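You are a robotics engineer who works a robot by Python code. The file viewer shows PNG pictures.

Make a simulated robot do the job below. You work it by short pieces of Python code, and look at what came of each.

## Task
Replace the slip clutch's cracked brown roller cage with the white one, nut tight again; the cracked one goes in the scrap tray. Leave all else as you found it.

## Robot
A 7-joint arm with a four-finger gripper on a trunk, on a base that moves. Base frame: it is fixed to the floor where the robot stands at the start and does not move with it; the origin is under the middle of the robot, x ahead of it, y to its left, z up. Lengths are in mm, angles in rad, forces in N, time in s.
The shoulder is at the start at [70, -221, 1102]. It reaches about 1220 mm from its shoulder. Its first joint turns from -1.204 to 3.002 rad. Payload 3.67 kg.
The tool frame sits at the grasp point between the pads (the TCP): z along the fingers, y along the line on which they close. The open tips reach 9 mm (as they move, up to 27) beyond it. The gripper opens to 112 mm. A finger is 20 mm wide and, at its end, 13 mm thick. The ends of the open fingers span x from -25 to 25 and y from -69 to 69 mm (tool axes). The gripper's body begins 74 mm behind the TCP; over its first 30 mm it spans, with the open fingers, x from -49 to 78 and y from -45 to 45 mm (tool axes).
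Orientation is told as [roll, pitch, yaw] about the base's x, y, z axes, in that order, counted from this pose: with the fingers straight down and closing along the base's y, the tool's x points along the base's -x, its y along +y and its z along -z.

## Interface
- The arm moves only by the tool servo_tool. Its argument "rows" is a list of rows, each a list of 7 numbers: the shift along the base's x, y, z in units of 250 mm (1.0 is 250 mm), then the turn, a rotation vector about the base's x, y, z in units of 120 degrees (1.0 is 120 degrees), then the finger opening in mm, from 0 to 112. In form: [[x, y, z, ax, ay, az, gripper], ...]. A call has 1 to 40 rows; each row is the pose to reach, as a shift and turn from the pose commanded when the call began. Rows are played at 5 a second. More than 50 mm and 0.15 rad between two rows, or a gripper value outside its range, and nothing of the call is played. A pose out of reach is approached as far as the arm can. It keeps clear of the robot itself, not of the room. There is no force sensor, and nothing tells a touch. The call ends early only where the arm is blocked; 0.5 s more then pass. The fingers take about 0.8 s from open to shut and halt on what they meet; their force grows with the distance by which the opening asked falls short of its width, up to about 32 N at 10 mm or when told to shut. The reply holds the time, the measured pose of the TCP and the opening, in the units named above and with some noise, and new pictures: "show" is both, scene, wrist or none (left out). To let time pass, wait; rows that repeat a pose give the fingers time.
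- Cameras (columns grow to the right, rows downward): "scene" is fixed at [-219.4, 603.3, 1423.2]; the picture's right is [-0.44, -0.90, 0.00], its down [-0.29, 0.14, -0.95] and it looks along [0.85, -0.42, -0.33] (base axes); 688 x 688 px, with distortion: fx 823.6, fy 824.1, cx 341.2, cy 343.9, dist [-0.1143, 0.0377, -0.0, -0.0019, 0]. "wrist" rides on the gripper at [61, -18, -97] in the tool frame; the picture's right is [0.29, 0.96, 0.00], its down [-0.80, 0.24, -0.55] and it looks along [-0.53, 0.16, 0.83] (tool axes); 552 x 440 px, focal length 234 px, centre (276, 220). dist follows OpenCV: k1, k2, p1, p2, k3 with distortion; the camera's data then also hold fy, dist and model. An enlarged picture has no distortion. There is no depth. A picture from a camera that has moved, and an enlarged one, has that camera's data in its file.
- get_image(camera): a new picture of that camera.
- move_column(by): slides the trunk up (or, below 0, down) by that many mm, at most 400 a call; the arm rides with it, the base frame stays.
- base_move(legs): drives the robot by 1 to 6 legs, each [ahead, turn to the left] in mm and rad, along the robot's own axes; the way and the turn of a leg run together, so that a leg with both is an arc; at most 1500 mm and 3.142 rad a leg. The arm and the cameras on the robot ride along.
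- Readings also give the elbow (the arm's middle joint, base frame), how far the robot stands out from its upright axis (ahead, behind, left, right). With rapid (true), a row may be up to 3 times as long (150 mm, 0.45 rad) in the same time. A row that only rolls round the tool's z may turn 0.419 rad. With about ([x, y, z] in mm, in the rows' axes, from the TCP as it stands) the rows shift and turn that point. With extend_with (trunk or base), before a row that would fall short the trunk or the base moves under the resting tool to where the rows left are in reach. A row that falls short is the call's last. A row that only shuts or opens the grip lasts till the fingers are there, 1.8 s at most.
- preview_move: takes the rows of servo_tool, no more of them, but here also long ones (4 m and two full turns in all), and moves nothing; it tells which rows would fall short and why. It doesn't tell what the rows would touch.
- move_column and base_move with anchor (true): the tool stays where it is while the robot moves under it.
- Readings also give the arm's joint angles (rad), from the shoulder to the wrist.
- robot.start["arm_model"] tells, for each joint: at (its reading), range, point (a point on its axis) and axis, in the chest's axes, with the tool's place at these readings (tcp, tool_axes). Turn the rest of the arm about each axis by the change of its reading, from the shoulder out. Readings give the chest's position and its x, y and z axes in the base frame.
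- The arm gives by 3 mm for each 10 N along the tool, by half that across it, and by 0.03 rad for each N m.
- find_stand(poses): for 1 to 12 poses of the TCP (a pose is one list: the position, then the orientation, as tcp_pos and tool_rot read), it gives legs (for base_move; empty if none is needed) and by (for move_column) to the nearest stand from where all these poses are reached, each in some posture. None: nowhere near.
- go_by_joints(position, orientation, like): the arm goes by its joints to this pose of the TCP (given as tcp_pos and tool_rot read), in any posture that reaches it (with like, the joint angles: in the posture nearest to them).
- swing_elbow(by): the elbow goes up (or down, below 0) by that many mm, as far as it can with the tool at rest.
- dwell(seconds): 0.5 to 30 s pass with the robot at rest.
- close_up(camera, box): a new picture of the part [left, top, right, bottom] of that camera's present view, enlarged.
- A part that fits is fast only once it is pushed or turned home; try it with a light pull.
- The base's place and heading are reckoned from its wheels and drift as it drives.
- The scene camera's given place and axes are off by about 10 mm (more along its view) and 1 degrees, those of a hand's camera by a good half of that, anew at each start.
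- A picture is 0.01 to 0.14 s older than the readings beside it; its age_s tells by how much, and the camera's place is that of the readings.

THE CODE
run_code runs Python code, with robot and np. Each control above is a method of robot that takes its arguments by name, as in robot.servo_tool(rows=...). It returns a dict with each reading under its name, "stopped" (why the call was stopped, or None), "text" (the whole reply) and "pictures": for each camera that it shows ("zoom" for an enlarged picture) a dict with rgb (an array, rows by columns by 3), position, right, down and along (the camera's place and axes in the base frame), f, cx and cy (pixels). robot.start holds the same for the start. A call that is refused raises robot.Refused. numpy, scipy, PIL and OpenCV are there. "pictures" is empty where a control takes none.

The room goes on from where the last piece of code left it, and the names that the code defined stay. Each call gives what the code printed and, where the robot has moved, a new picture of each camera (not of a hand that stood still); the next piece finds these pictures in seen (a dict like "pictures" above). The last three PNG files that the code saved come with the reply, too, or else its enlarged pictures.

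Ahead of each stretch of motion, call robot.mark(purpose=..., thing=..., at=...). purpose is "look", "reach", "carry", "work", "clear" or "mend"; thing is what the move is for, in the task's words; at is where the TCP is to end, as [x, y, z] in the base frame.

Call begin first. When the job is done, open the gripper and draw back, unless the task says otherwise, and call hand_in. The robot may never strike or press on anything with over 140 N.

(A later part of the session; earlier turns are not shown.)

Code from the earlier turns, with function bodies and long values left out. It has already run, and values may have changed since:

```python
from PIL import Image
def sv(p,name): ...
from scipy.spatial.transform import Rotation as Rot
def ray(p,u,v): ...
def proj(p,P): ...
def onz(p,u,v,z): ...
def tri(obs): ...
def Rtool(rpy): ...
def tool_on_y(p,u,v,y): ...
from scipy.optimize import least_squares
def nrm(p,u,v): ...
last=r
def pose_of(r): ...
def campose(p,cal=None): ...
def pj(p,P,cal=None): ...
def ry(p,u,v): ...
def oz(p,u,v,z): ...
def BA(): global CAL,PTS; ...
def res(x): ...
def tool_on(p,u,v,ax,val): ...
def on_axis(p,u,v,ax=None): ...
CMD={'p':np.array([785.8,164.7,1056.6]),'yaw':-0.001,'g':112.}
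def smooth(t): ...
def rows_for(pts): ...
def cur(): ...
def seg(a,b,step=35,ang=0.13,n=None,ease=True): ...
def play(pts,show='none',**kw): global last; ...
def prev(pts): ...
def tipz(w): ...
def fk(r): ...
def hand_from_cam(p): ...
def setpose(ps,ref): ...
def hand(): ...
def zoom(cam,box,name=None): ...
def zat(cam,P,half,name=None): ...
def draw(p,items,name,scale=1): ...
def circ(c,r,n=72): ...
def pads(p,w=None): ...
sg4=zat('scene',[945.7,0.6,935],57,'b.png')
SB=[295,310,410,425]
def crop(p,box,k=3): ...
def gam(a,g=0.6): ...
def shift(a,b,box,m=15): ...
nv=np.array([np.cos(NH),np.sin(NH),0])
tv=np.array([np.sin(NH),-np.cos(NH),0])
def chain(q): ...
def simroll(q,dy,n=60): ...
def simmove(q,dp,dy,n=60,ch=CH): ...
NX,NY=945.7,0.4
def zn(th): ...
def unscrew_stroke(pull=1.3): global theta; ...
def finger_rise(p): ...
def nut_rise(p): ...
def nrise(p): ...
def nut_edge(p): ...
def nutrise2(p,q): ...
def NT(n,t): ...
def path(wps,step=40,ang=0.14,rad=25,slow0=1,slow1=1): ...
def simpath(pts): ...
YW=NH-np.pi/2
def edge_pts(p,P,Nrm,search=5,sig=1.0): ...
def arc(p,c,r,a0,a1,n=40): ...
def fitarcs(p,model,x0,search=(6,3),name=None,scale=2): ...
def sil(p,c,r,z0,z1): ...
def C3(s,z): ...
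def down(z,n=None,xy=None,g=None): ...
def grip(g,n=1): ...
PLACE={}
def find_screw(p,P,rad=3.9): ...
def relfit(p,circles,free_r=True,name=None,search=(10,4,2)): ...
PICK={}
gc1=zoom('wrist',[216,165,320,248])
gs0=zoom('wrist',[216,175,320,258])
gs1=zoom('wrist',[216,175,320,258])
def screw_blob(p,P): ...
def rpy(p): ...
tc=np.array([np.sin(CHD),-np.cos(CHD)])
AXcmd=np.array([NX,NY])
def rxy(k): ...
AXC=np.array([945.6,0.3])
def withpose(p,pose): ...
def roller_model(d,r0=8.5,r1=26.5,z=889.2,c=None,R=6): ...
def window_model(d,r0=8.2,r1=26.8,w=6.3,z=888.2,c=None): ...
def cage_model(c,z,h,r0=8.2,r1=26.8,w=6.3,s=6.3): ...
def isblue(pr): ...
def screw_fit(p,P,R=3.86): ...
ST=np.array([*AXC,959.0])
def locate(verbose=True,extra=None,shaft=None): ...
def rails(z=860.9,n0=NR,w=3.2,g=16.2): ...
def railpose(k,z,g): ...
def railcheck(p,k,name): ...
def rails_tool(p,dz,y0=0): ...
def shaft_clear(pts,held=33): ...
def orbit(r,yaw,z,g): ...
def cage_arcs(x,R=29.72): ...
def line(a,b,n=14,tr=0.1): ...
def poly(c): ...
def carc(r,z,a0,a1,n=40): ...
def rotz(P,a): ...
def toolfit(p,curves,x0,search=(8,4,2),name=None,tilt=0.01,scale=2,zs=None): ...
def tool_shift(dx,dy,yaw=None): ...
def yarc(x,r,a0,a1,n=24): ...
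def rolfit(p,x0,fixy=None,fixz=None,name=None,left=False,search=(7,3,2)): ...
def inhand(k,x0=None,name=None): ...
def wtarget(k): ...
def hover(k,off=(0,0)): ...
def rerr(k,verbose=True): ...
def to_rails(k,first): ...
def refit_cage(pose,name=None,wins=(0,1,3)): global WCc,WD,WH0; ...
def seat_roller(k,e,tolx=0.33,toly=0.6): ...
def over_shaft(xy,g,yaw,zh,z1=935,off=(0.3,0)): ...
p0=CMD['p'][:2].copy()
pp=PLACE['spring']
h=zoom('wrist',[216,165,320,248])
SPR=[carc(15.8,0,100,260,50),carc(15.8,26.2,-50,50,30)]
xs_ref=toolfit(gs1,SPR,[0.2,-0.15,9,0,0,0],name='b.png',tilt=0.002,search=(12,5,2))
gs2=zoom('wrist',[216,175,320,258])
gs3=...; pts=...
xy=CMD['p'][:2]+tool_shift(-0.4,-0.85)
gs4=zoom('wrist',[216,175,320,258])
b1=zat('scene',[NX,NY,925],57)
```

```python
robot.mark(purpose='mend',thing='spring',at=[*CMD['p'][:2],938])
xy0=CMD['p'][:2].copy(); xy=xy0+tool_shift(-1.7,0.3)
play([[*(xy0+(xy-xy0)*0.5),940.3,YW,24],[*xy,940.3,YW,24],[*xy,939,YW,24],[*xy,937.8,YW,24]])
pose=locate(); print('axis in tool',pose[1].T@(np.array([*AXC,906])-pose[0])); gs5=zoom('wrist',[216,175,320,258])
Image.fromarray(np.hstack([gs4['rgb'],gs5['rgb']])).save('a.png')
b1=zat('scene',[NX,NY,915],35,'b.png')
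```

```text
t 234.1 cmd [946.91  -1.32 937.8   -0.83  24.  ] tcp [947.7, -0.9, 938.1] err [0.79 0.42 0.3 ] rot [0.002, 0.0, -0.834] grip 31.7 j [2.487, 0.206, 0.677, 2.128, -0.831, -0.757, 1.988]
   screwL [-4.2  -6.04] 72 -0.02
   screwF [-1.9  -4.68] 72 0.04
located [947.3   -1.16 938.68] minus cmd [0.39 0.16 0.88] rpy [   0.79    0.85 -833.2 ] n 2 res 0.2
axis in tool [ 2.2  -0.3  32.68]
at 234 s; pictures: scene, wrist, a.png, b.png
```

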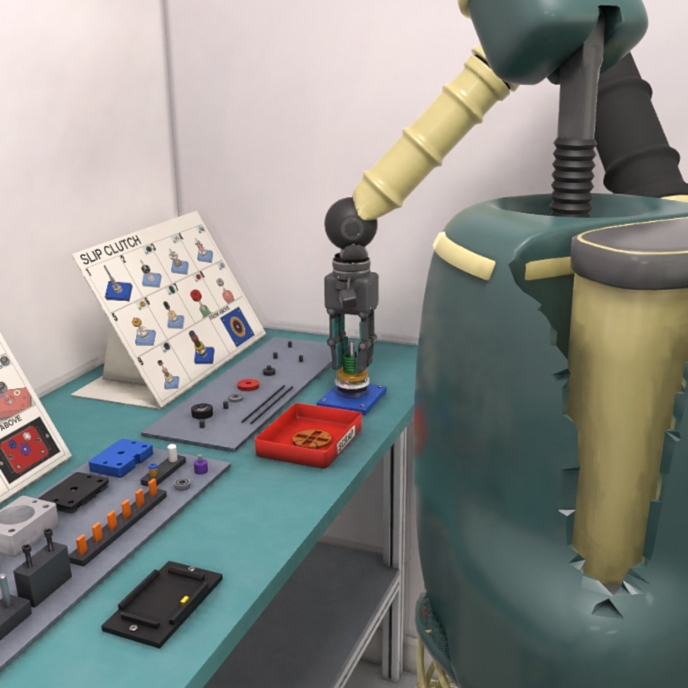

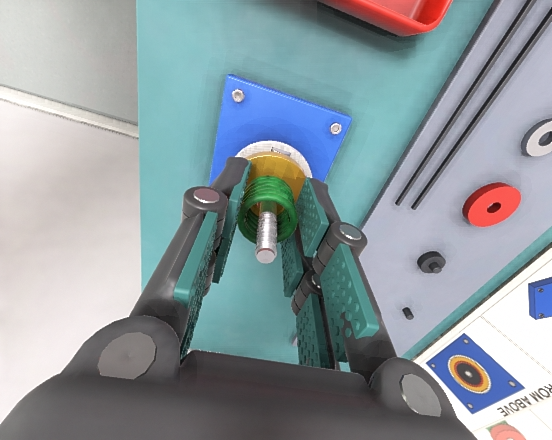

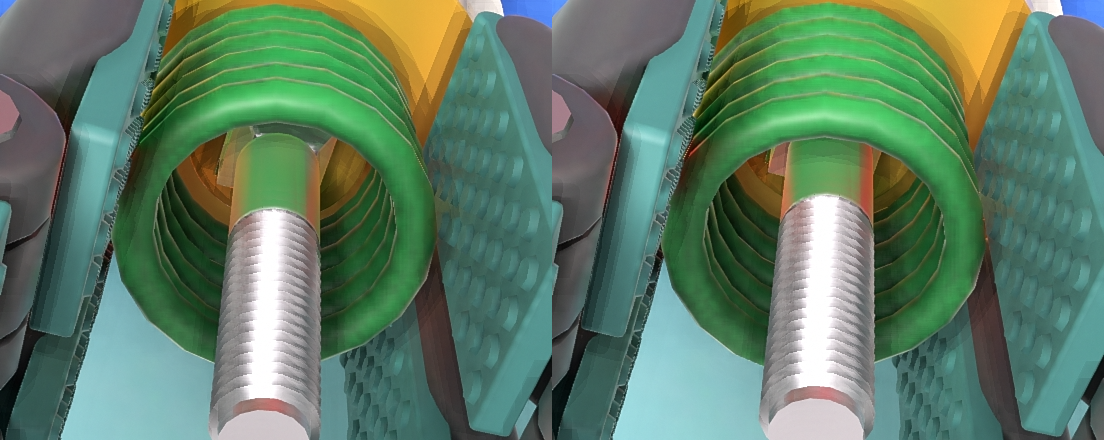

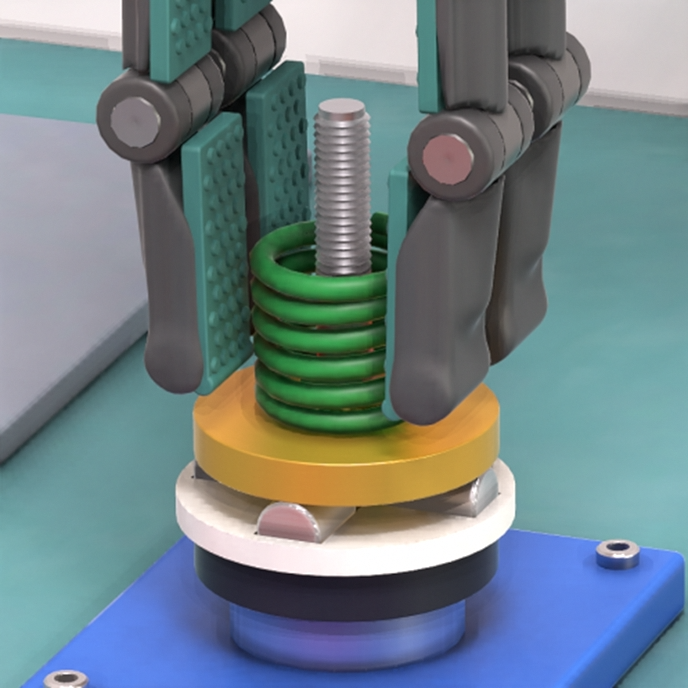

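```python
robot.mark(purpose='clear',thing='spring',at=[*CMD['p'][:2],965])
play(grip(48))
pose=locate(); gs6=zoom('wrist',[216,175,320,258]); print('axis in tool',pose[1].T@(np.array([*AXC,906])-pose[0]))
Image.fromarray(np.hstack([gs0['rgb'],gs6['rgb']])).save('a.png')
b1=zat('scene',[NX,NY,925],57); Image.fromarray(np.hstack([crop(b1,(220,200,480,600),2),crop(sg4,(220,233,480,633),2)])).save('b.png')
```

```text
t 234.8 cmd [946.91  -1.32 937.8   -0.83  48.  ] tcp [947.8, -0.9, 936.3] err [ 0.89  0.42 -1.5 ] rot [0.002, 0.0, -0.832] grip 48.2 j [2.487, 0.204, 0.675, 2.129, -0.833, -0.754, 1.99]
   screwL [4.16 8.06] 70 0.04
   screwF [5.29 9.65] 69 0.05
located [946.72  -1.2  936.52] minus cmd [-0.19  0.12 -1.28] rpy [  -0.18    0.35 -832.65] n 2 res 0.14
axis in tool [ 1.86  0.18 30.52]
at 235 s; pictures: scene, wrist, a.png, b.png
```

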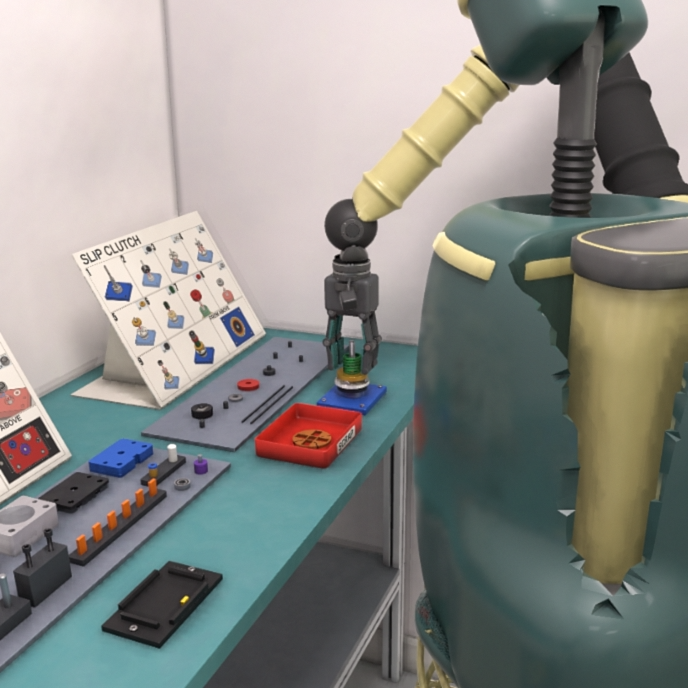

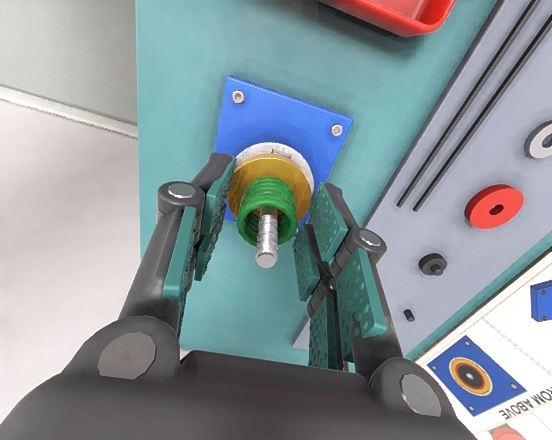

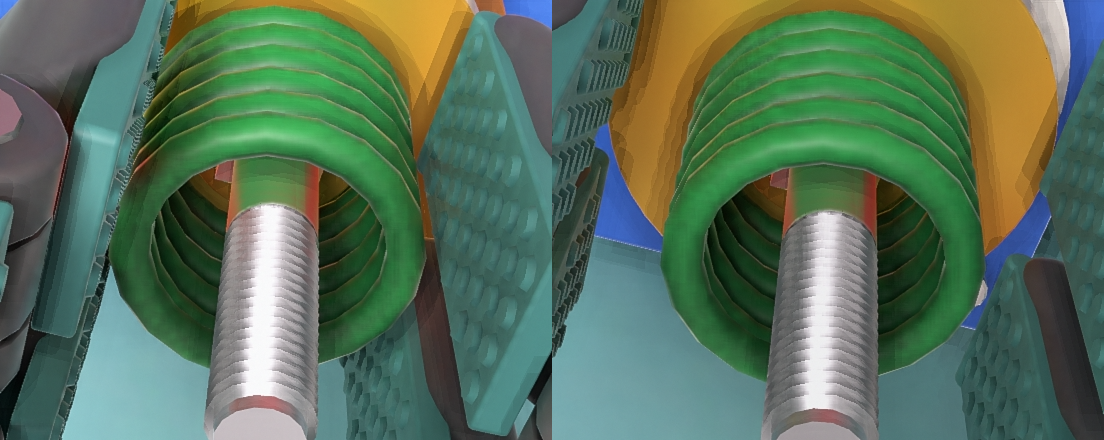

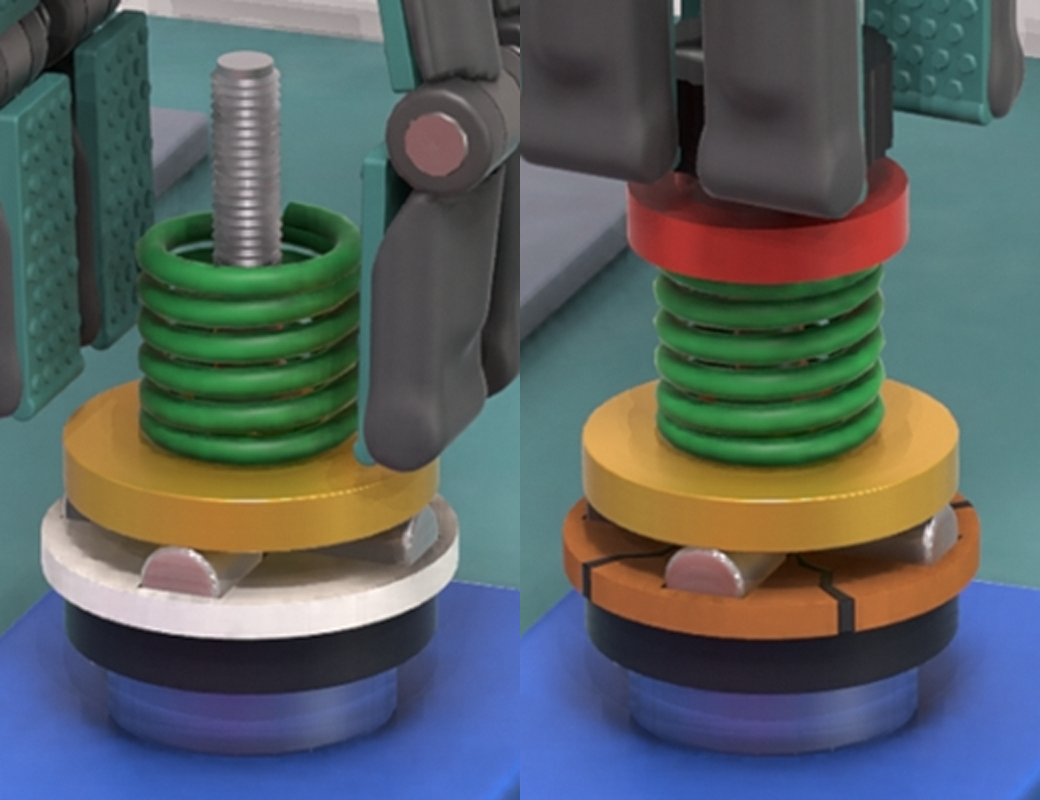

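```python
print(CMD, cur())
print(PLACE, PICK)
```

```text
{'p': array([946.91,  -1.32, 937.8 ]), 'yaw': -0.8307963267948966, 'g': 48.0} [946.91  -1.32 937.8   -0.83  48.  ]
{'nut': array([989.95, 257.98, 886.8 ,  -0.83,  20.  ]), 'washer': array([1028.45,  186.16,  885.1 ,   -0.83,   16.  ]), 'cap': array([1069.9 ,  148.17,  883.9 ,   -0.83,   30.  ]), 'spring': array([1146.79,   10.08,  892.5 ,   -0.83,   24.  ]), 'plate': array([1177.15,  -46.4 ,  885.5 ,   -0.83,   44.  ]), 'A': array([925.34, 201.7 , 887.6 ,  -0.82,   5.  ]), 'B': array([967.03, 157.16, 888.3 ,  -0.82,   5.  ]), 'C': array([989.42, 134.26, 888.4 ,  -0.82,   5.  ]), 'D': array([1030.74,   89.39,  889.2 ,   -0.82,    5.  ])} {'washer': array([945.7 ,   0.4 , 970.1 ,  -0.83,  16.  ]), 'cap': array([945.7 ,   0.4 , 961.5 ,  -0.83,  30.  ]), 'spring': array([945.7 ,   0.4 , 940.  ,  -0.83,  24.  ]), 'plate': array([945.7 ,   0.4 , 923.7 ,  -0.83,  44.  ]), 'A': array([922.59,  26.91, 915.  ,  -0.84,   5.  ]), 'B': array([968.36, -25.75, 915.4 ,  -0.84,   5.  ]), 'C': array([919.47, -23.07, 916.1 ,   0.73,   5.  ]), 'D': array([971.86,  23.81, 915.3 ,   0.73,   5.  ]), 'brown': array([945.4 ,   0.13, 911.  ,  -0.84,  52.  ]), 'white': array([1114.71,   89.6 ,  890.5 ,   -0.82,   50.  ])}
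at 235 s; pictures: none, as the robot has not moved
```

```python
c=PLACE['cap']
robot.mark(purpose='reach',thing='red cap',at=[float(c[0]),float(c[1]),float(c[2])])
p0=cur()
d=(c[:2]-p0[:2])/np.linalg.norm(c[:2]-p0[:2])
pts=path([[p0[0],p0[1],1006,YW,52],[*(p0[:2]+60*d),1004,YW,52],[c[0],c[1],935,YW,52],[c[0],c[1],c[2]+15,YW,52]],rad=24,slow0=1.2,slow1=1.2)
simpath(pts); shaft_clear(pts)
r=play(pts)
pc=zat('wrist',[c[0],c[1],860],70,'a.png')
ps=zoom('scene',[295,310,410,425],'b.png')
```

```text
sim rows 15 max elbow t 755 q end [ 2.25 -0.03  0.76  1.68 -0.75 -0.87  1.92] j7 1.91 1.99
shaft clearance 0.0
t 238.2 cmd [1069.9   148.17  898.9    -0.83   52.  ] tcp [1071.1, 148.9, 896.8] err [ 1.2   0.73 -2.1 ] rot [0.002, 0.0, -0.834] grip 51.9 j [2.246, -0.033, 0.757, 1.67, -0.744, -0.876, 1.918]
at 238 s; pictures: scene, wrist, a.png, b.png
```

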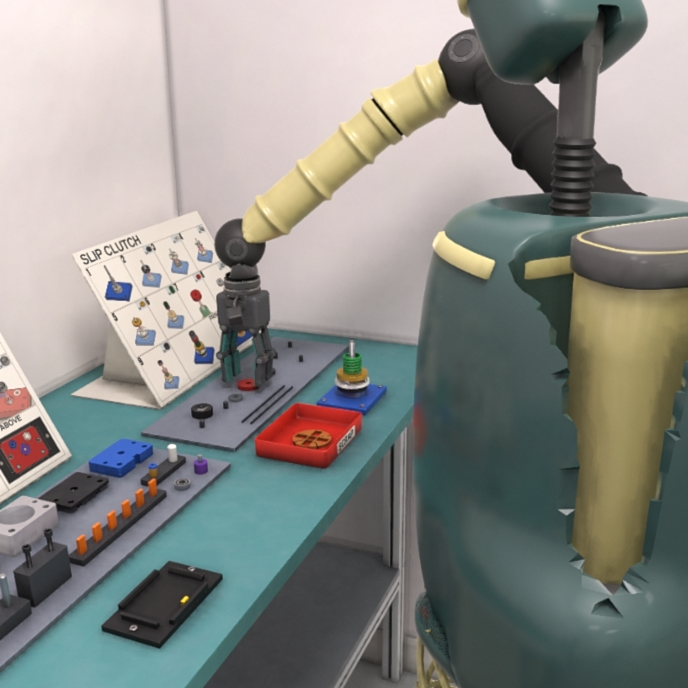

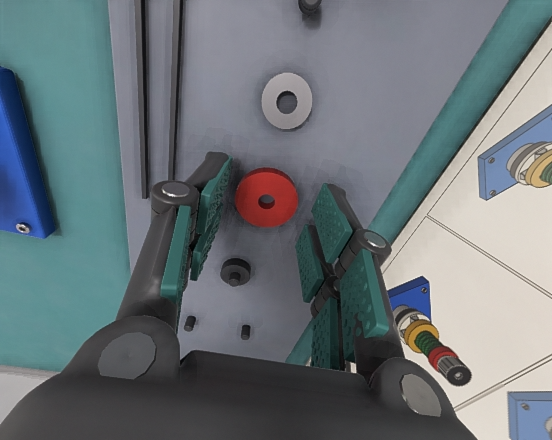

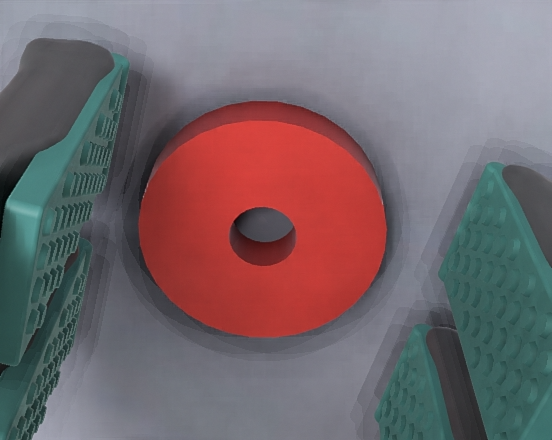

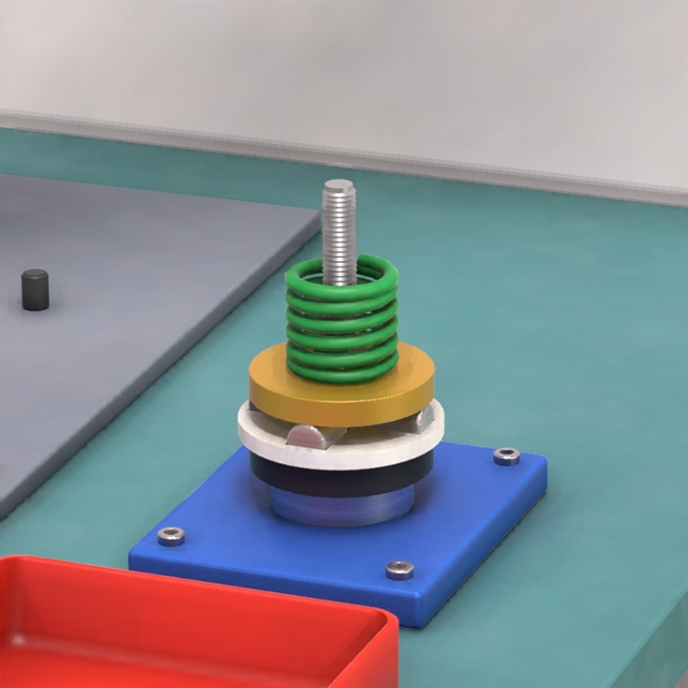

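```python
capc=[carc(19.85,0,60,300),carc(19.85,8,-50,50),carc(19.85,0,-50,50)]
x=toolfit(pc,capc,[0.3,-0.15,35,0,0,0],name='a.png',tilt=0.004)
print(tool_shift(x[0]-0.3,x[1]+0.15))
sv(gc1,'b.png')
```

```text
part in tool [20.05 -4.57 -4.49] rot mrad [  84.62 -162.96 -304.72] med 0.31
[-16.58  11.61]
at 238 s; pictures: a.png, b.png
```

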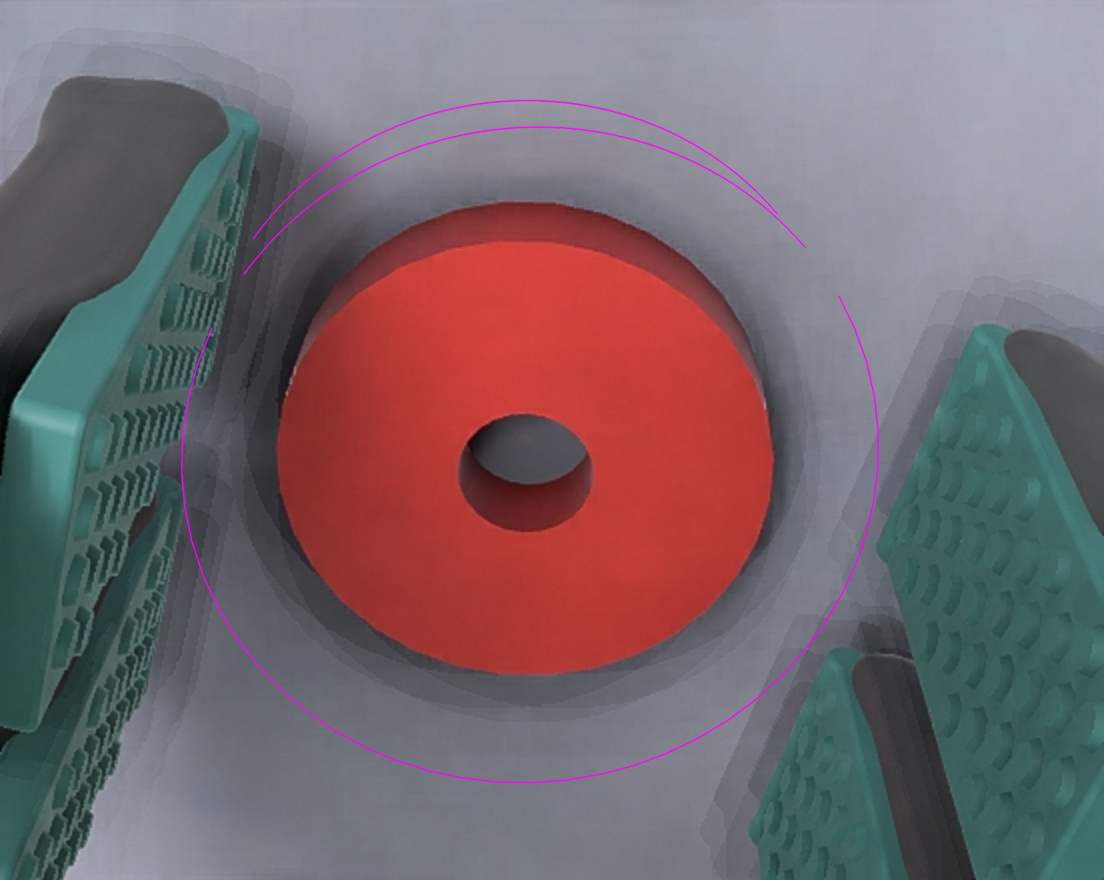

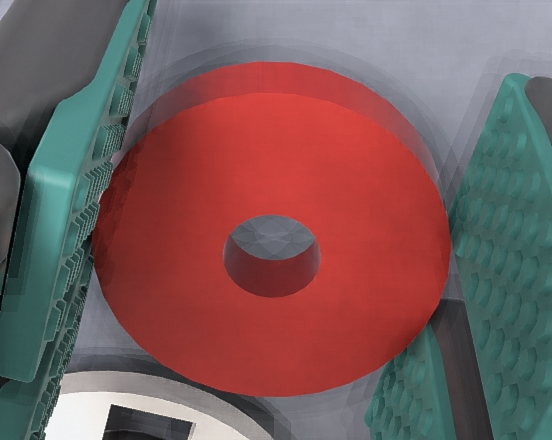

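```python
def Wt(p,x,c): 
    x=np.array(x,float); return p['tp']+(c@Rot.from_rotvec(x[3:]).as_matrix().T+x[:3])@p['Rt'].T
draw(pc,[(Wt(pc,[0.3,-0.15,35,0,0,0],c),(255,0,255)) for c in capc],'a.png',2)
```

```text
at 238 s; pictures: a.png
```

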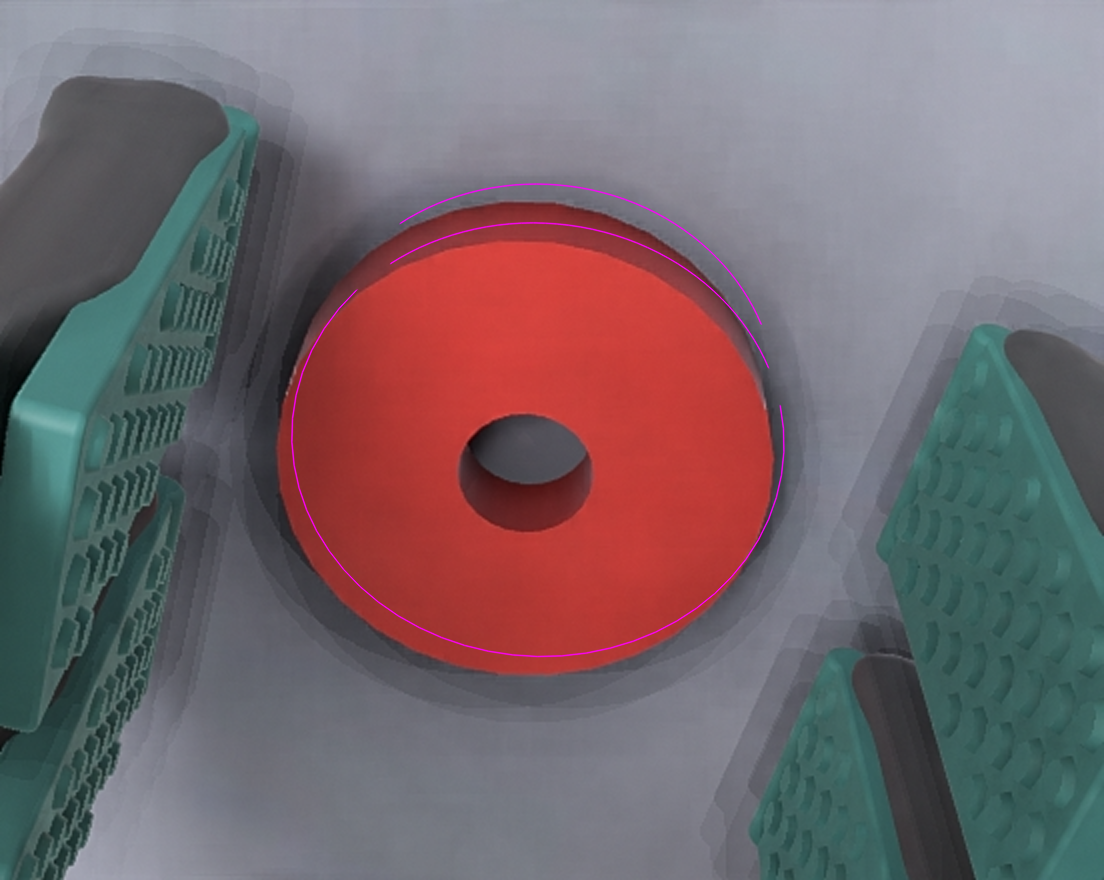

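```python
x=toolfit(pc,capc,[-1.4,-0.6,35,0,0,0],name='a.png',tilt=0.004,search=(5,3,2))
print(tool_shift(x[0]-0.3,x[1]+0.15))
xr=toolfit(gc1,[carc(19.85,0,110,250),carc(19.85,8,-40,50),carc(19.85,0,-40,50)],[0.3,-0.15,21,0,0,0],name='b.png',tilt=0.01,search=(5,3,2))
```

```text
part in tool [-0.78 -0.86 33.42] rot mrad [  1.5   -3.14 -18.38] med 0.15
[ 0.2  -1.27]
part in tool [ 1.83 -0.42 18.17] rot mrad [   6.69  -72.33 -215.49] med 0.21
at 238 s; pictures: a.png, b.png
```

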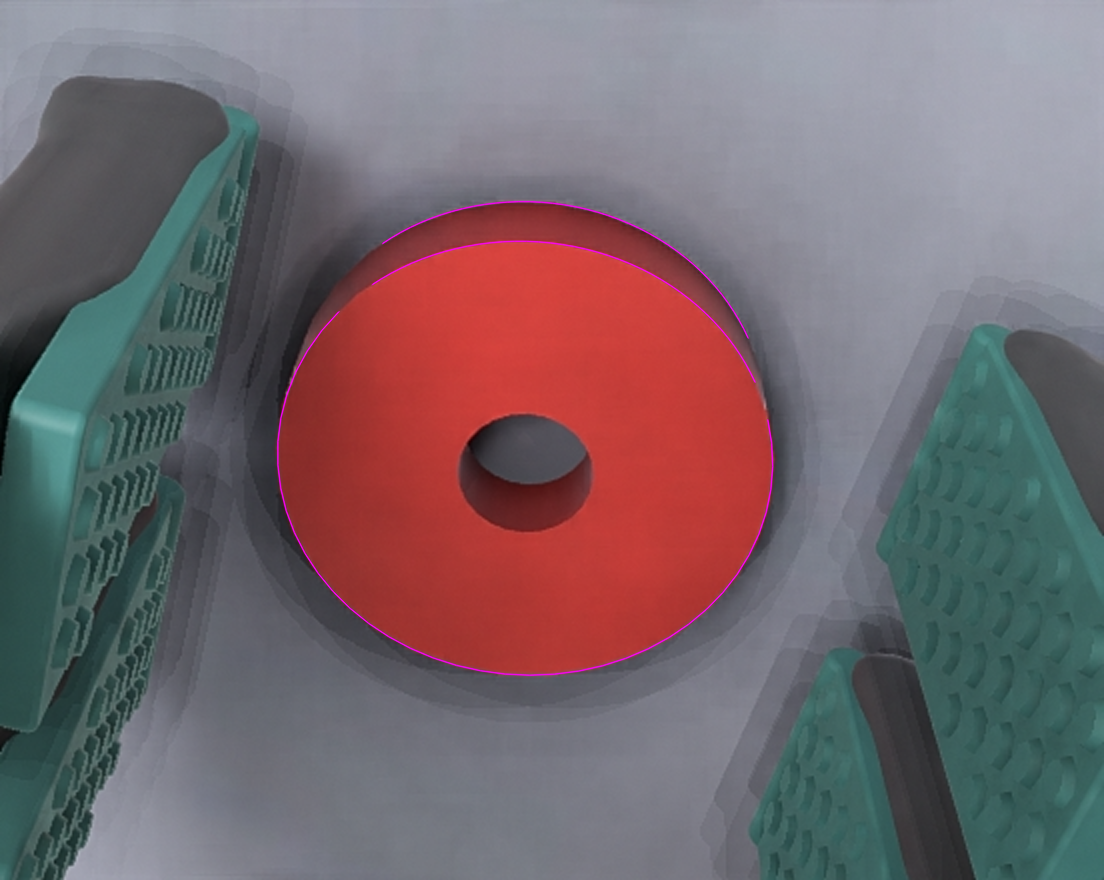

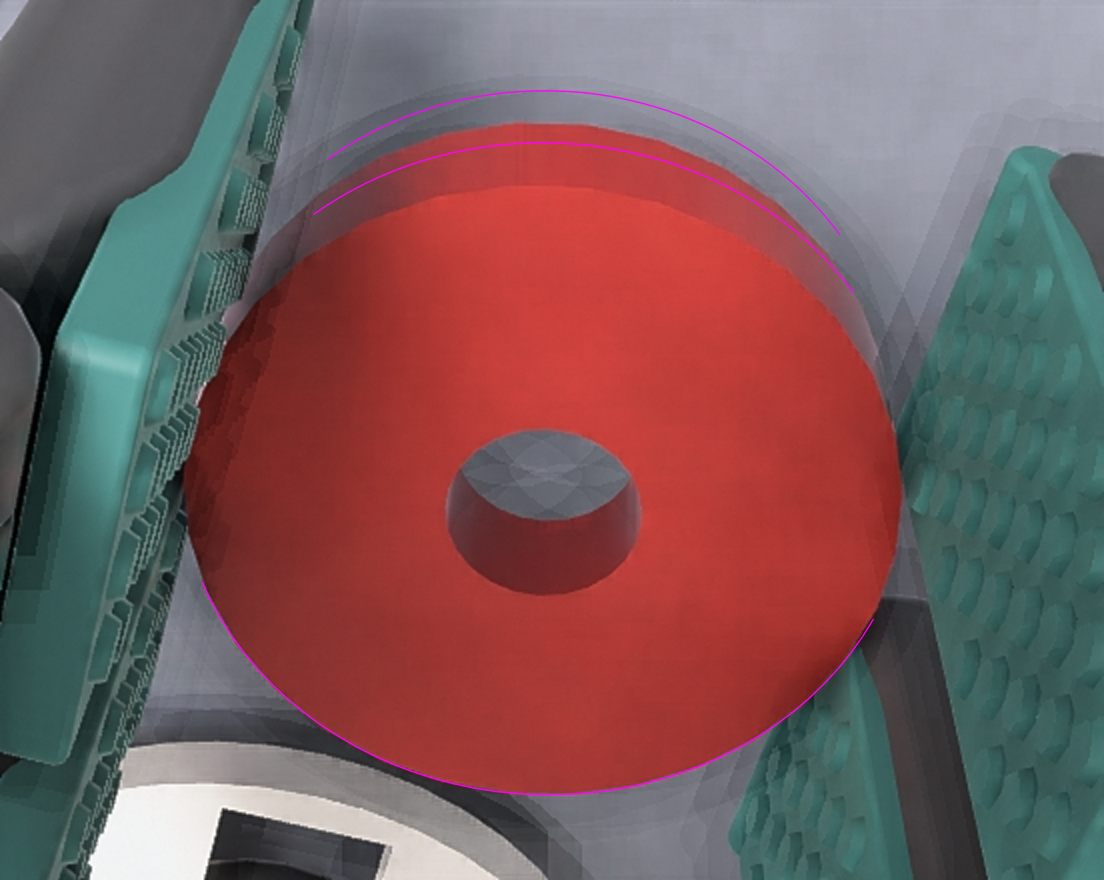

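```python
xr=toolfit(gc1,[carc(19.85,0,110,250),carc(19.85,8,-40,50),carc(19.85,0,-40,50)],[-0.3,-0.15,21,0,0,0],name='b.png',tilt=0.004,search=(3,2))
print(pc['tp'],pc['tp']-CMD['p'])
print(np.mean([robot.get_image(camera='wrist')['tcp_pos'] for i in range(4)],0)-CMD['p'])
```

```text
part in tool [ 5.17 -1.2  11.24] rot mrad [ -1.03   1.08 484.65] med 0.64
[1070.03  146.94  896.9 ] [ 0.13 -1.24 -2.  ]
Traceback (most recent call last):
  File "code101", line 3, in <module>
    print(np.mean([robot.get_image(camera='wrist')['tcp_pos'] for i in range(4)],0)-CMD['p'])
                   ~~~~~~~~~~~~~~~~~~~~~~~~~~~~~~~^^^^^^^^^^^
KeyError: 'tcp_pos'
at 238 s; pictures: b.png
```

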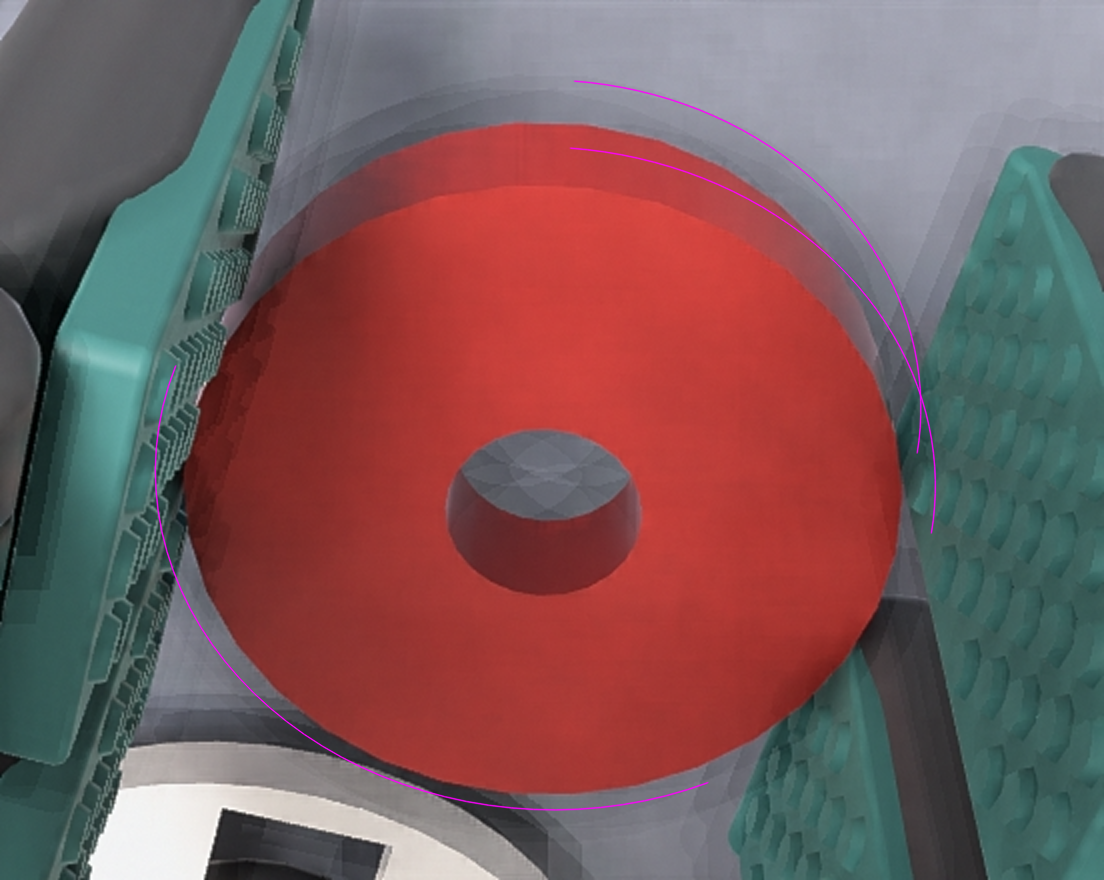

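```python
def discfit(p,arcs,x0,search=(5,3,2),tilt=0.004,name=None,zs=None,verbose=True):
    x=np.array(list(x0)+[0]*(5-len(x0)),float); z0=x[2]
    def W(x,c): return Wt(p,[*x,0],c)
    full=[carc(a[0],a[1],0,360,721) for a in arcs]
    for s_ in search:
        E=[np.array([q for i,q,n in edge_pts(p,W(x,carc(*a)),np.zeros((40,3)),search=s_)]).reshape(-1,2) for a in arcs]
        def f(x):
            r=[]
            for c,e in zip(full,E):
                if len(e)==0: continue
                uv=pj(p,W(x,c)); j=np.argmin(((e[:,None]-uv[None,:-1])**2).sum(2),1)
                t=uv[j+1]-uv[j]; t/=np.linalg.norm(t,axis=1)[:,None]; d=e-uv[j]
                r+=list(d[:,0]*t[:,1]-d[:,1]*t[:,0])
            return np.array(r+[x[3]/tilt*0.5,x[4]/tilt*0.5]+([(x[2]-z0)/zs] if zs else []))
        o=least_squares(f,x,loss='soft_l1',f_scale=0.4,x_scale=[1,1,1,.01,.01],diff_step=None); x=o.x
    if name: draw(p,[(W(x,carc(*a)),(255,0,255)) for a in arcs],name,2)
    if verbose: print('disc in tool',x[:3],'tilt mrad',x[3:]*1000,'med',np.median(np.abs(o.fun)).round(2))
    return x
CAPA=[(19.85,0,120,240),(19.85,8,-40,50),(19.85,0,-40,50)]
x=discfit(pc,CAPA,[-0.78,-0.86,33.4])
draw(gc1,[(Wt(gc1,[0.3,-0.15,21,0,0,0],carc(*a)),(255,0,255)) for a in CAPA],'a.png',2)
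xr=discfit(gc1,CAPA,[-0.5,-0.15,20],search=(10,5,2),name='b.png')
```

```text
disc in tool [-0.81 -0.84 33.5 ] tilt mrad [ 2.72 -3.71] med 0.13
disc in tool [-1.04  0.1  20.59] tilt mrad [ 5.86 -4.99] med 0.22
at 238 s; pictures: a.png, b.png
```

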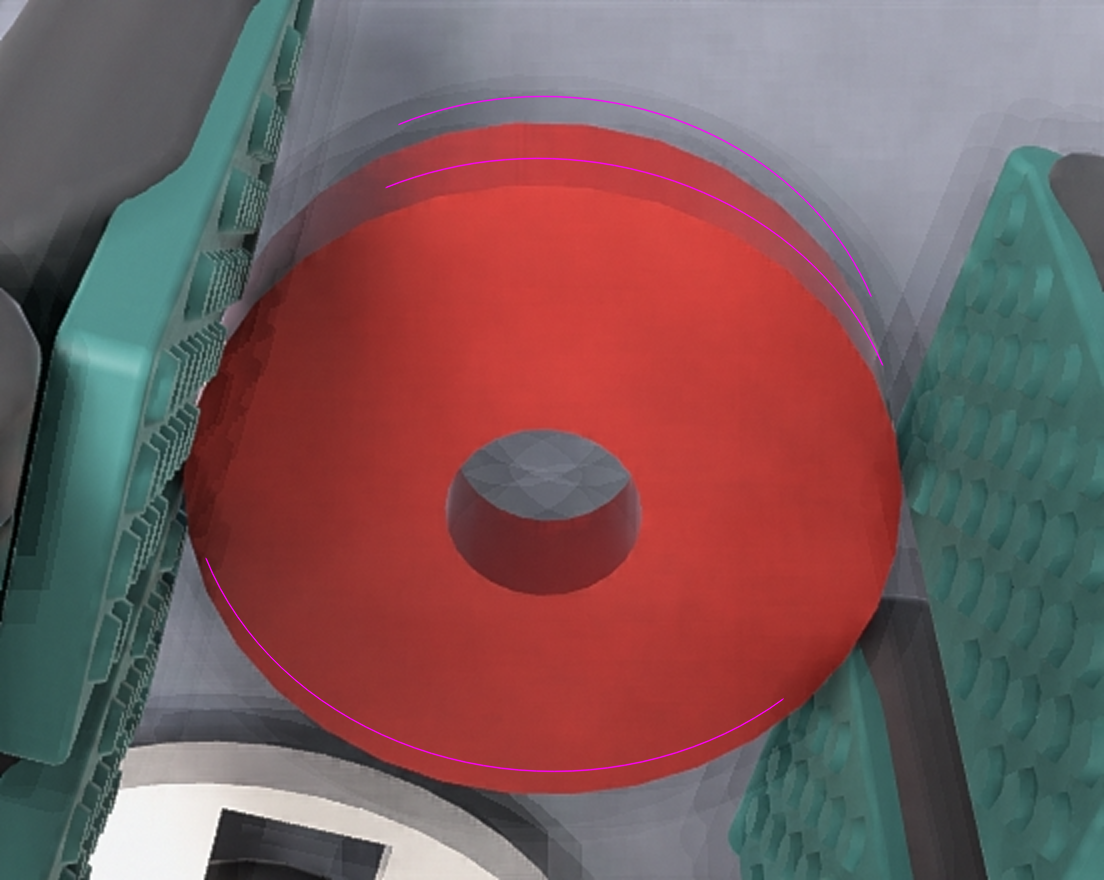

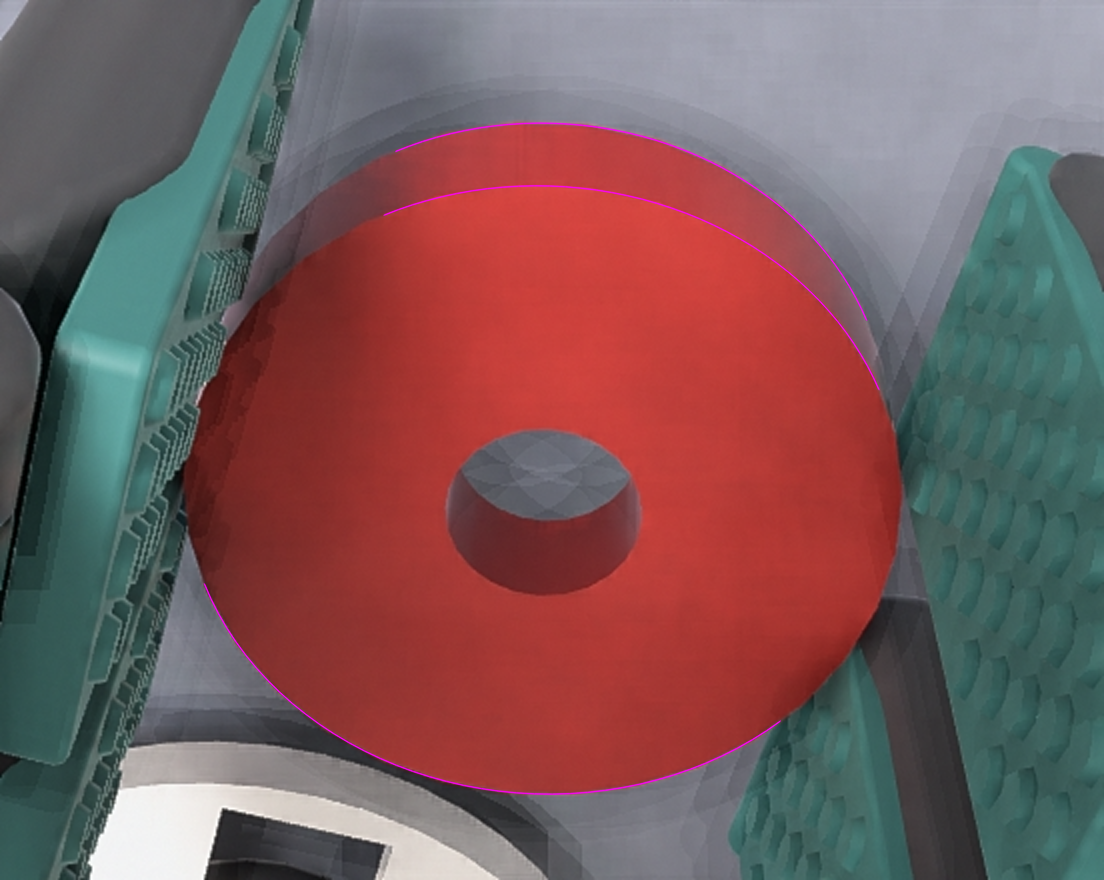

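```python
xy=CMD['p'][:2]+tool_shift(-0.7,-0.7)
robot.mark(purpose='reach',thing='red cap',at=[float(xy[0]),float(xy[1]),885.6])
r=play(down(885.6,xy=xy,g=48))
p=zoom('wrist',[216,165,320,248]); x=discfit(p,CAPA,[-0.2,-0.15,20.5],search=(10,5,2),name='a.png')
if 19.3<x[2]<21.8:
    r=play(grip(30))
    gc2=zoom('wrist',[216,165,320,248]); xcap=discfit(gc2,CAPA,x[:3],search=(10,5,2),name='b.png')
```

```text
t 239.3 cmd [1069.86  147.18  885.6    -0.83   48.  ] tcp [1070.2, 147.1, 885.3] err [ 0.34 -0.08 -0.3 ] rot [0.0, 0.003, -0.833] grip 47.9 j [2.232, -0.035, 0.754, 1.676, -0.759, -0.862, 1.93]
disc in tool [-0.99  0.06 21.03] tilt mrad [ 1.89 -3.86] med 0.18
t 239.8 cmd [1069.86  147.18  885.6    -0.83   30.  ] tcp [1070.4, 146.9, 885.2] err [ 0.54 -0.28 -0.4 ] rot [0.0, 0.003, -0.833] grip 37.9 j [2.232, -0.035, 0.754, 1.676, -0.759, -0.862, 1.93]
disc in tool [-1.46  0.08 20.77] tilt mrad [ 3.38 -4.89] med 0.18
at 240 s; pictures: scene, wrist, a.png, b.png
```

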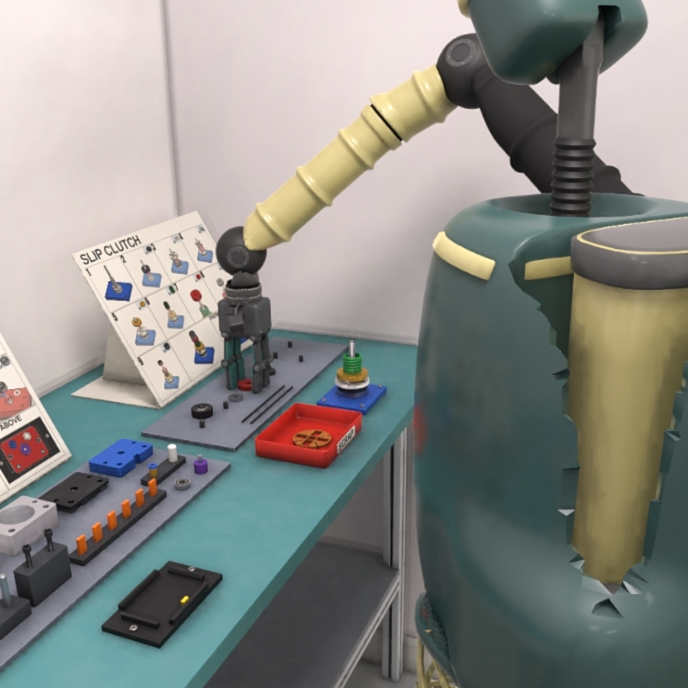

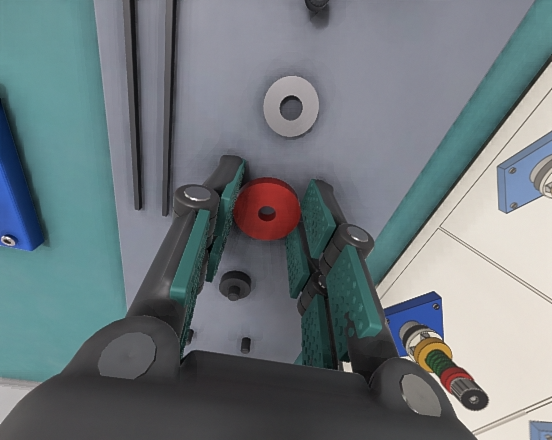

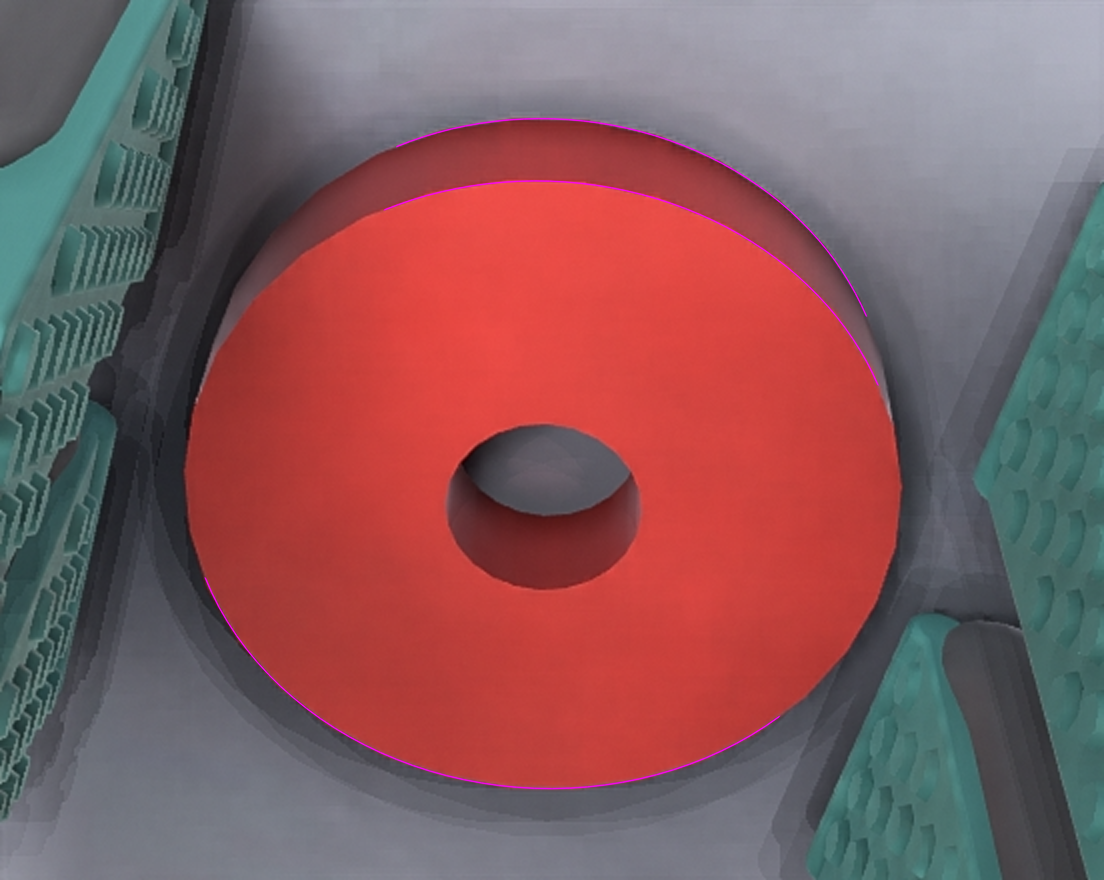

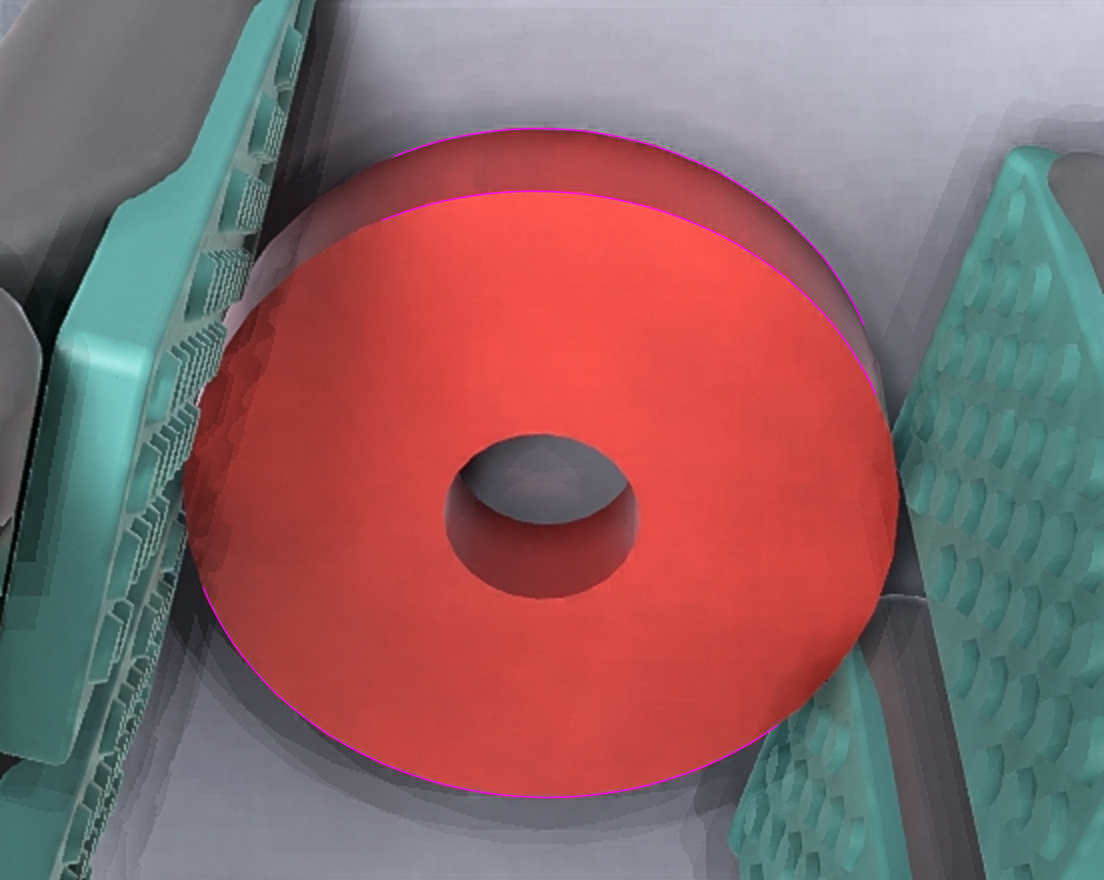

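```python
off=tool_shift(-xcap[0],-xcap[1])+np.array([0.3,0])
robot.mark(purpose='carry',thing='red cap',at=[float(AXcmd[0]+off[0]),float(AXcmd[1]+off[1]),961.5])
r=over_shaft(CMD['p'][:2].copy(),30,YW,992.5,off=off)
pose=locate(); st=pose[1].T@(ST-pose[0]); print('shaft top in tool',st)
gc3=zoom('wrist',[216,165,320,248]); xcap=discfit(gc3,CAPA,xcap[:3],search=(8,4,2))
draw(gc3,[(Wt(gc3,[*xcap,0],carc(*a)),(255,0,255)) for a in CAPA]+[(Wt(gc3,[*st,0,0,0],carc(3.9,0,0,360)),(0,255,0))],'a.png',2)
ps=zoom('scene',SB,'b.png')
```

```text
sim rows 14 max elbow t 754 q end [ 2.54  0.25  0.73  2.12 -0.77 -0.86  1.96] j7 1.91 1.96
t 243.1 cmd [944.96   1.42 992.5   -0.83  30.  ] tcp [945.8, 1.1, 991.8] err [ 0.84 -0.32 -0.7 ] rot [0.0, 0.003, -0.835] grip 37.9 j [2.543, 0.253, 0.73, 2.112, -0.775, -0.857, 1.955]
   screwL [-6.41  3.5 ] 72 0.04
   screwF [-7.53  4.62] 72 0.06
located [944.38   0.95 991.21] minus cmd [-0.57 -0.47 -1.29] rpy [   0.48    1.3  -833.36] n 2 res 0.29
shaft top in tool [-1.34  0.45 32.21]
disc in tool [-1.45  0.08 20.78] tilt mrad [ 3.2 -1.6] med 0.18
at 243 s; pictures: scene, wrist, a.png, b.png
```

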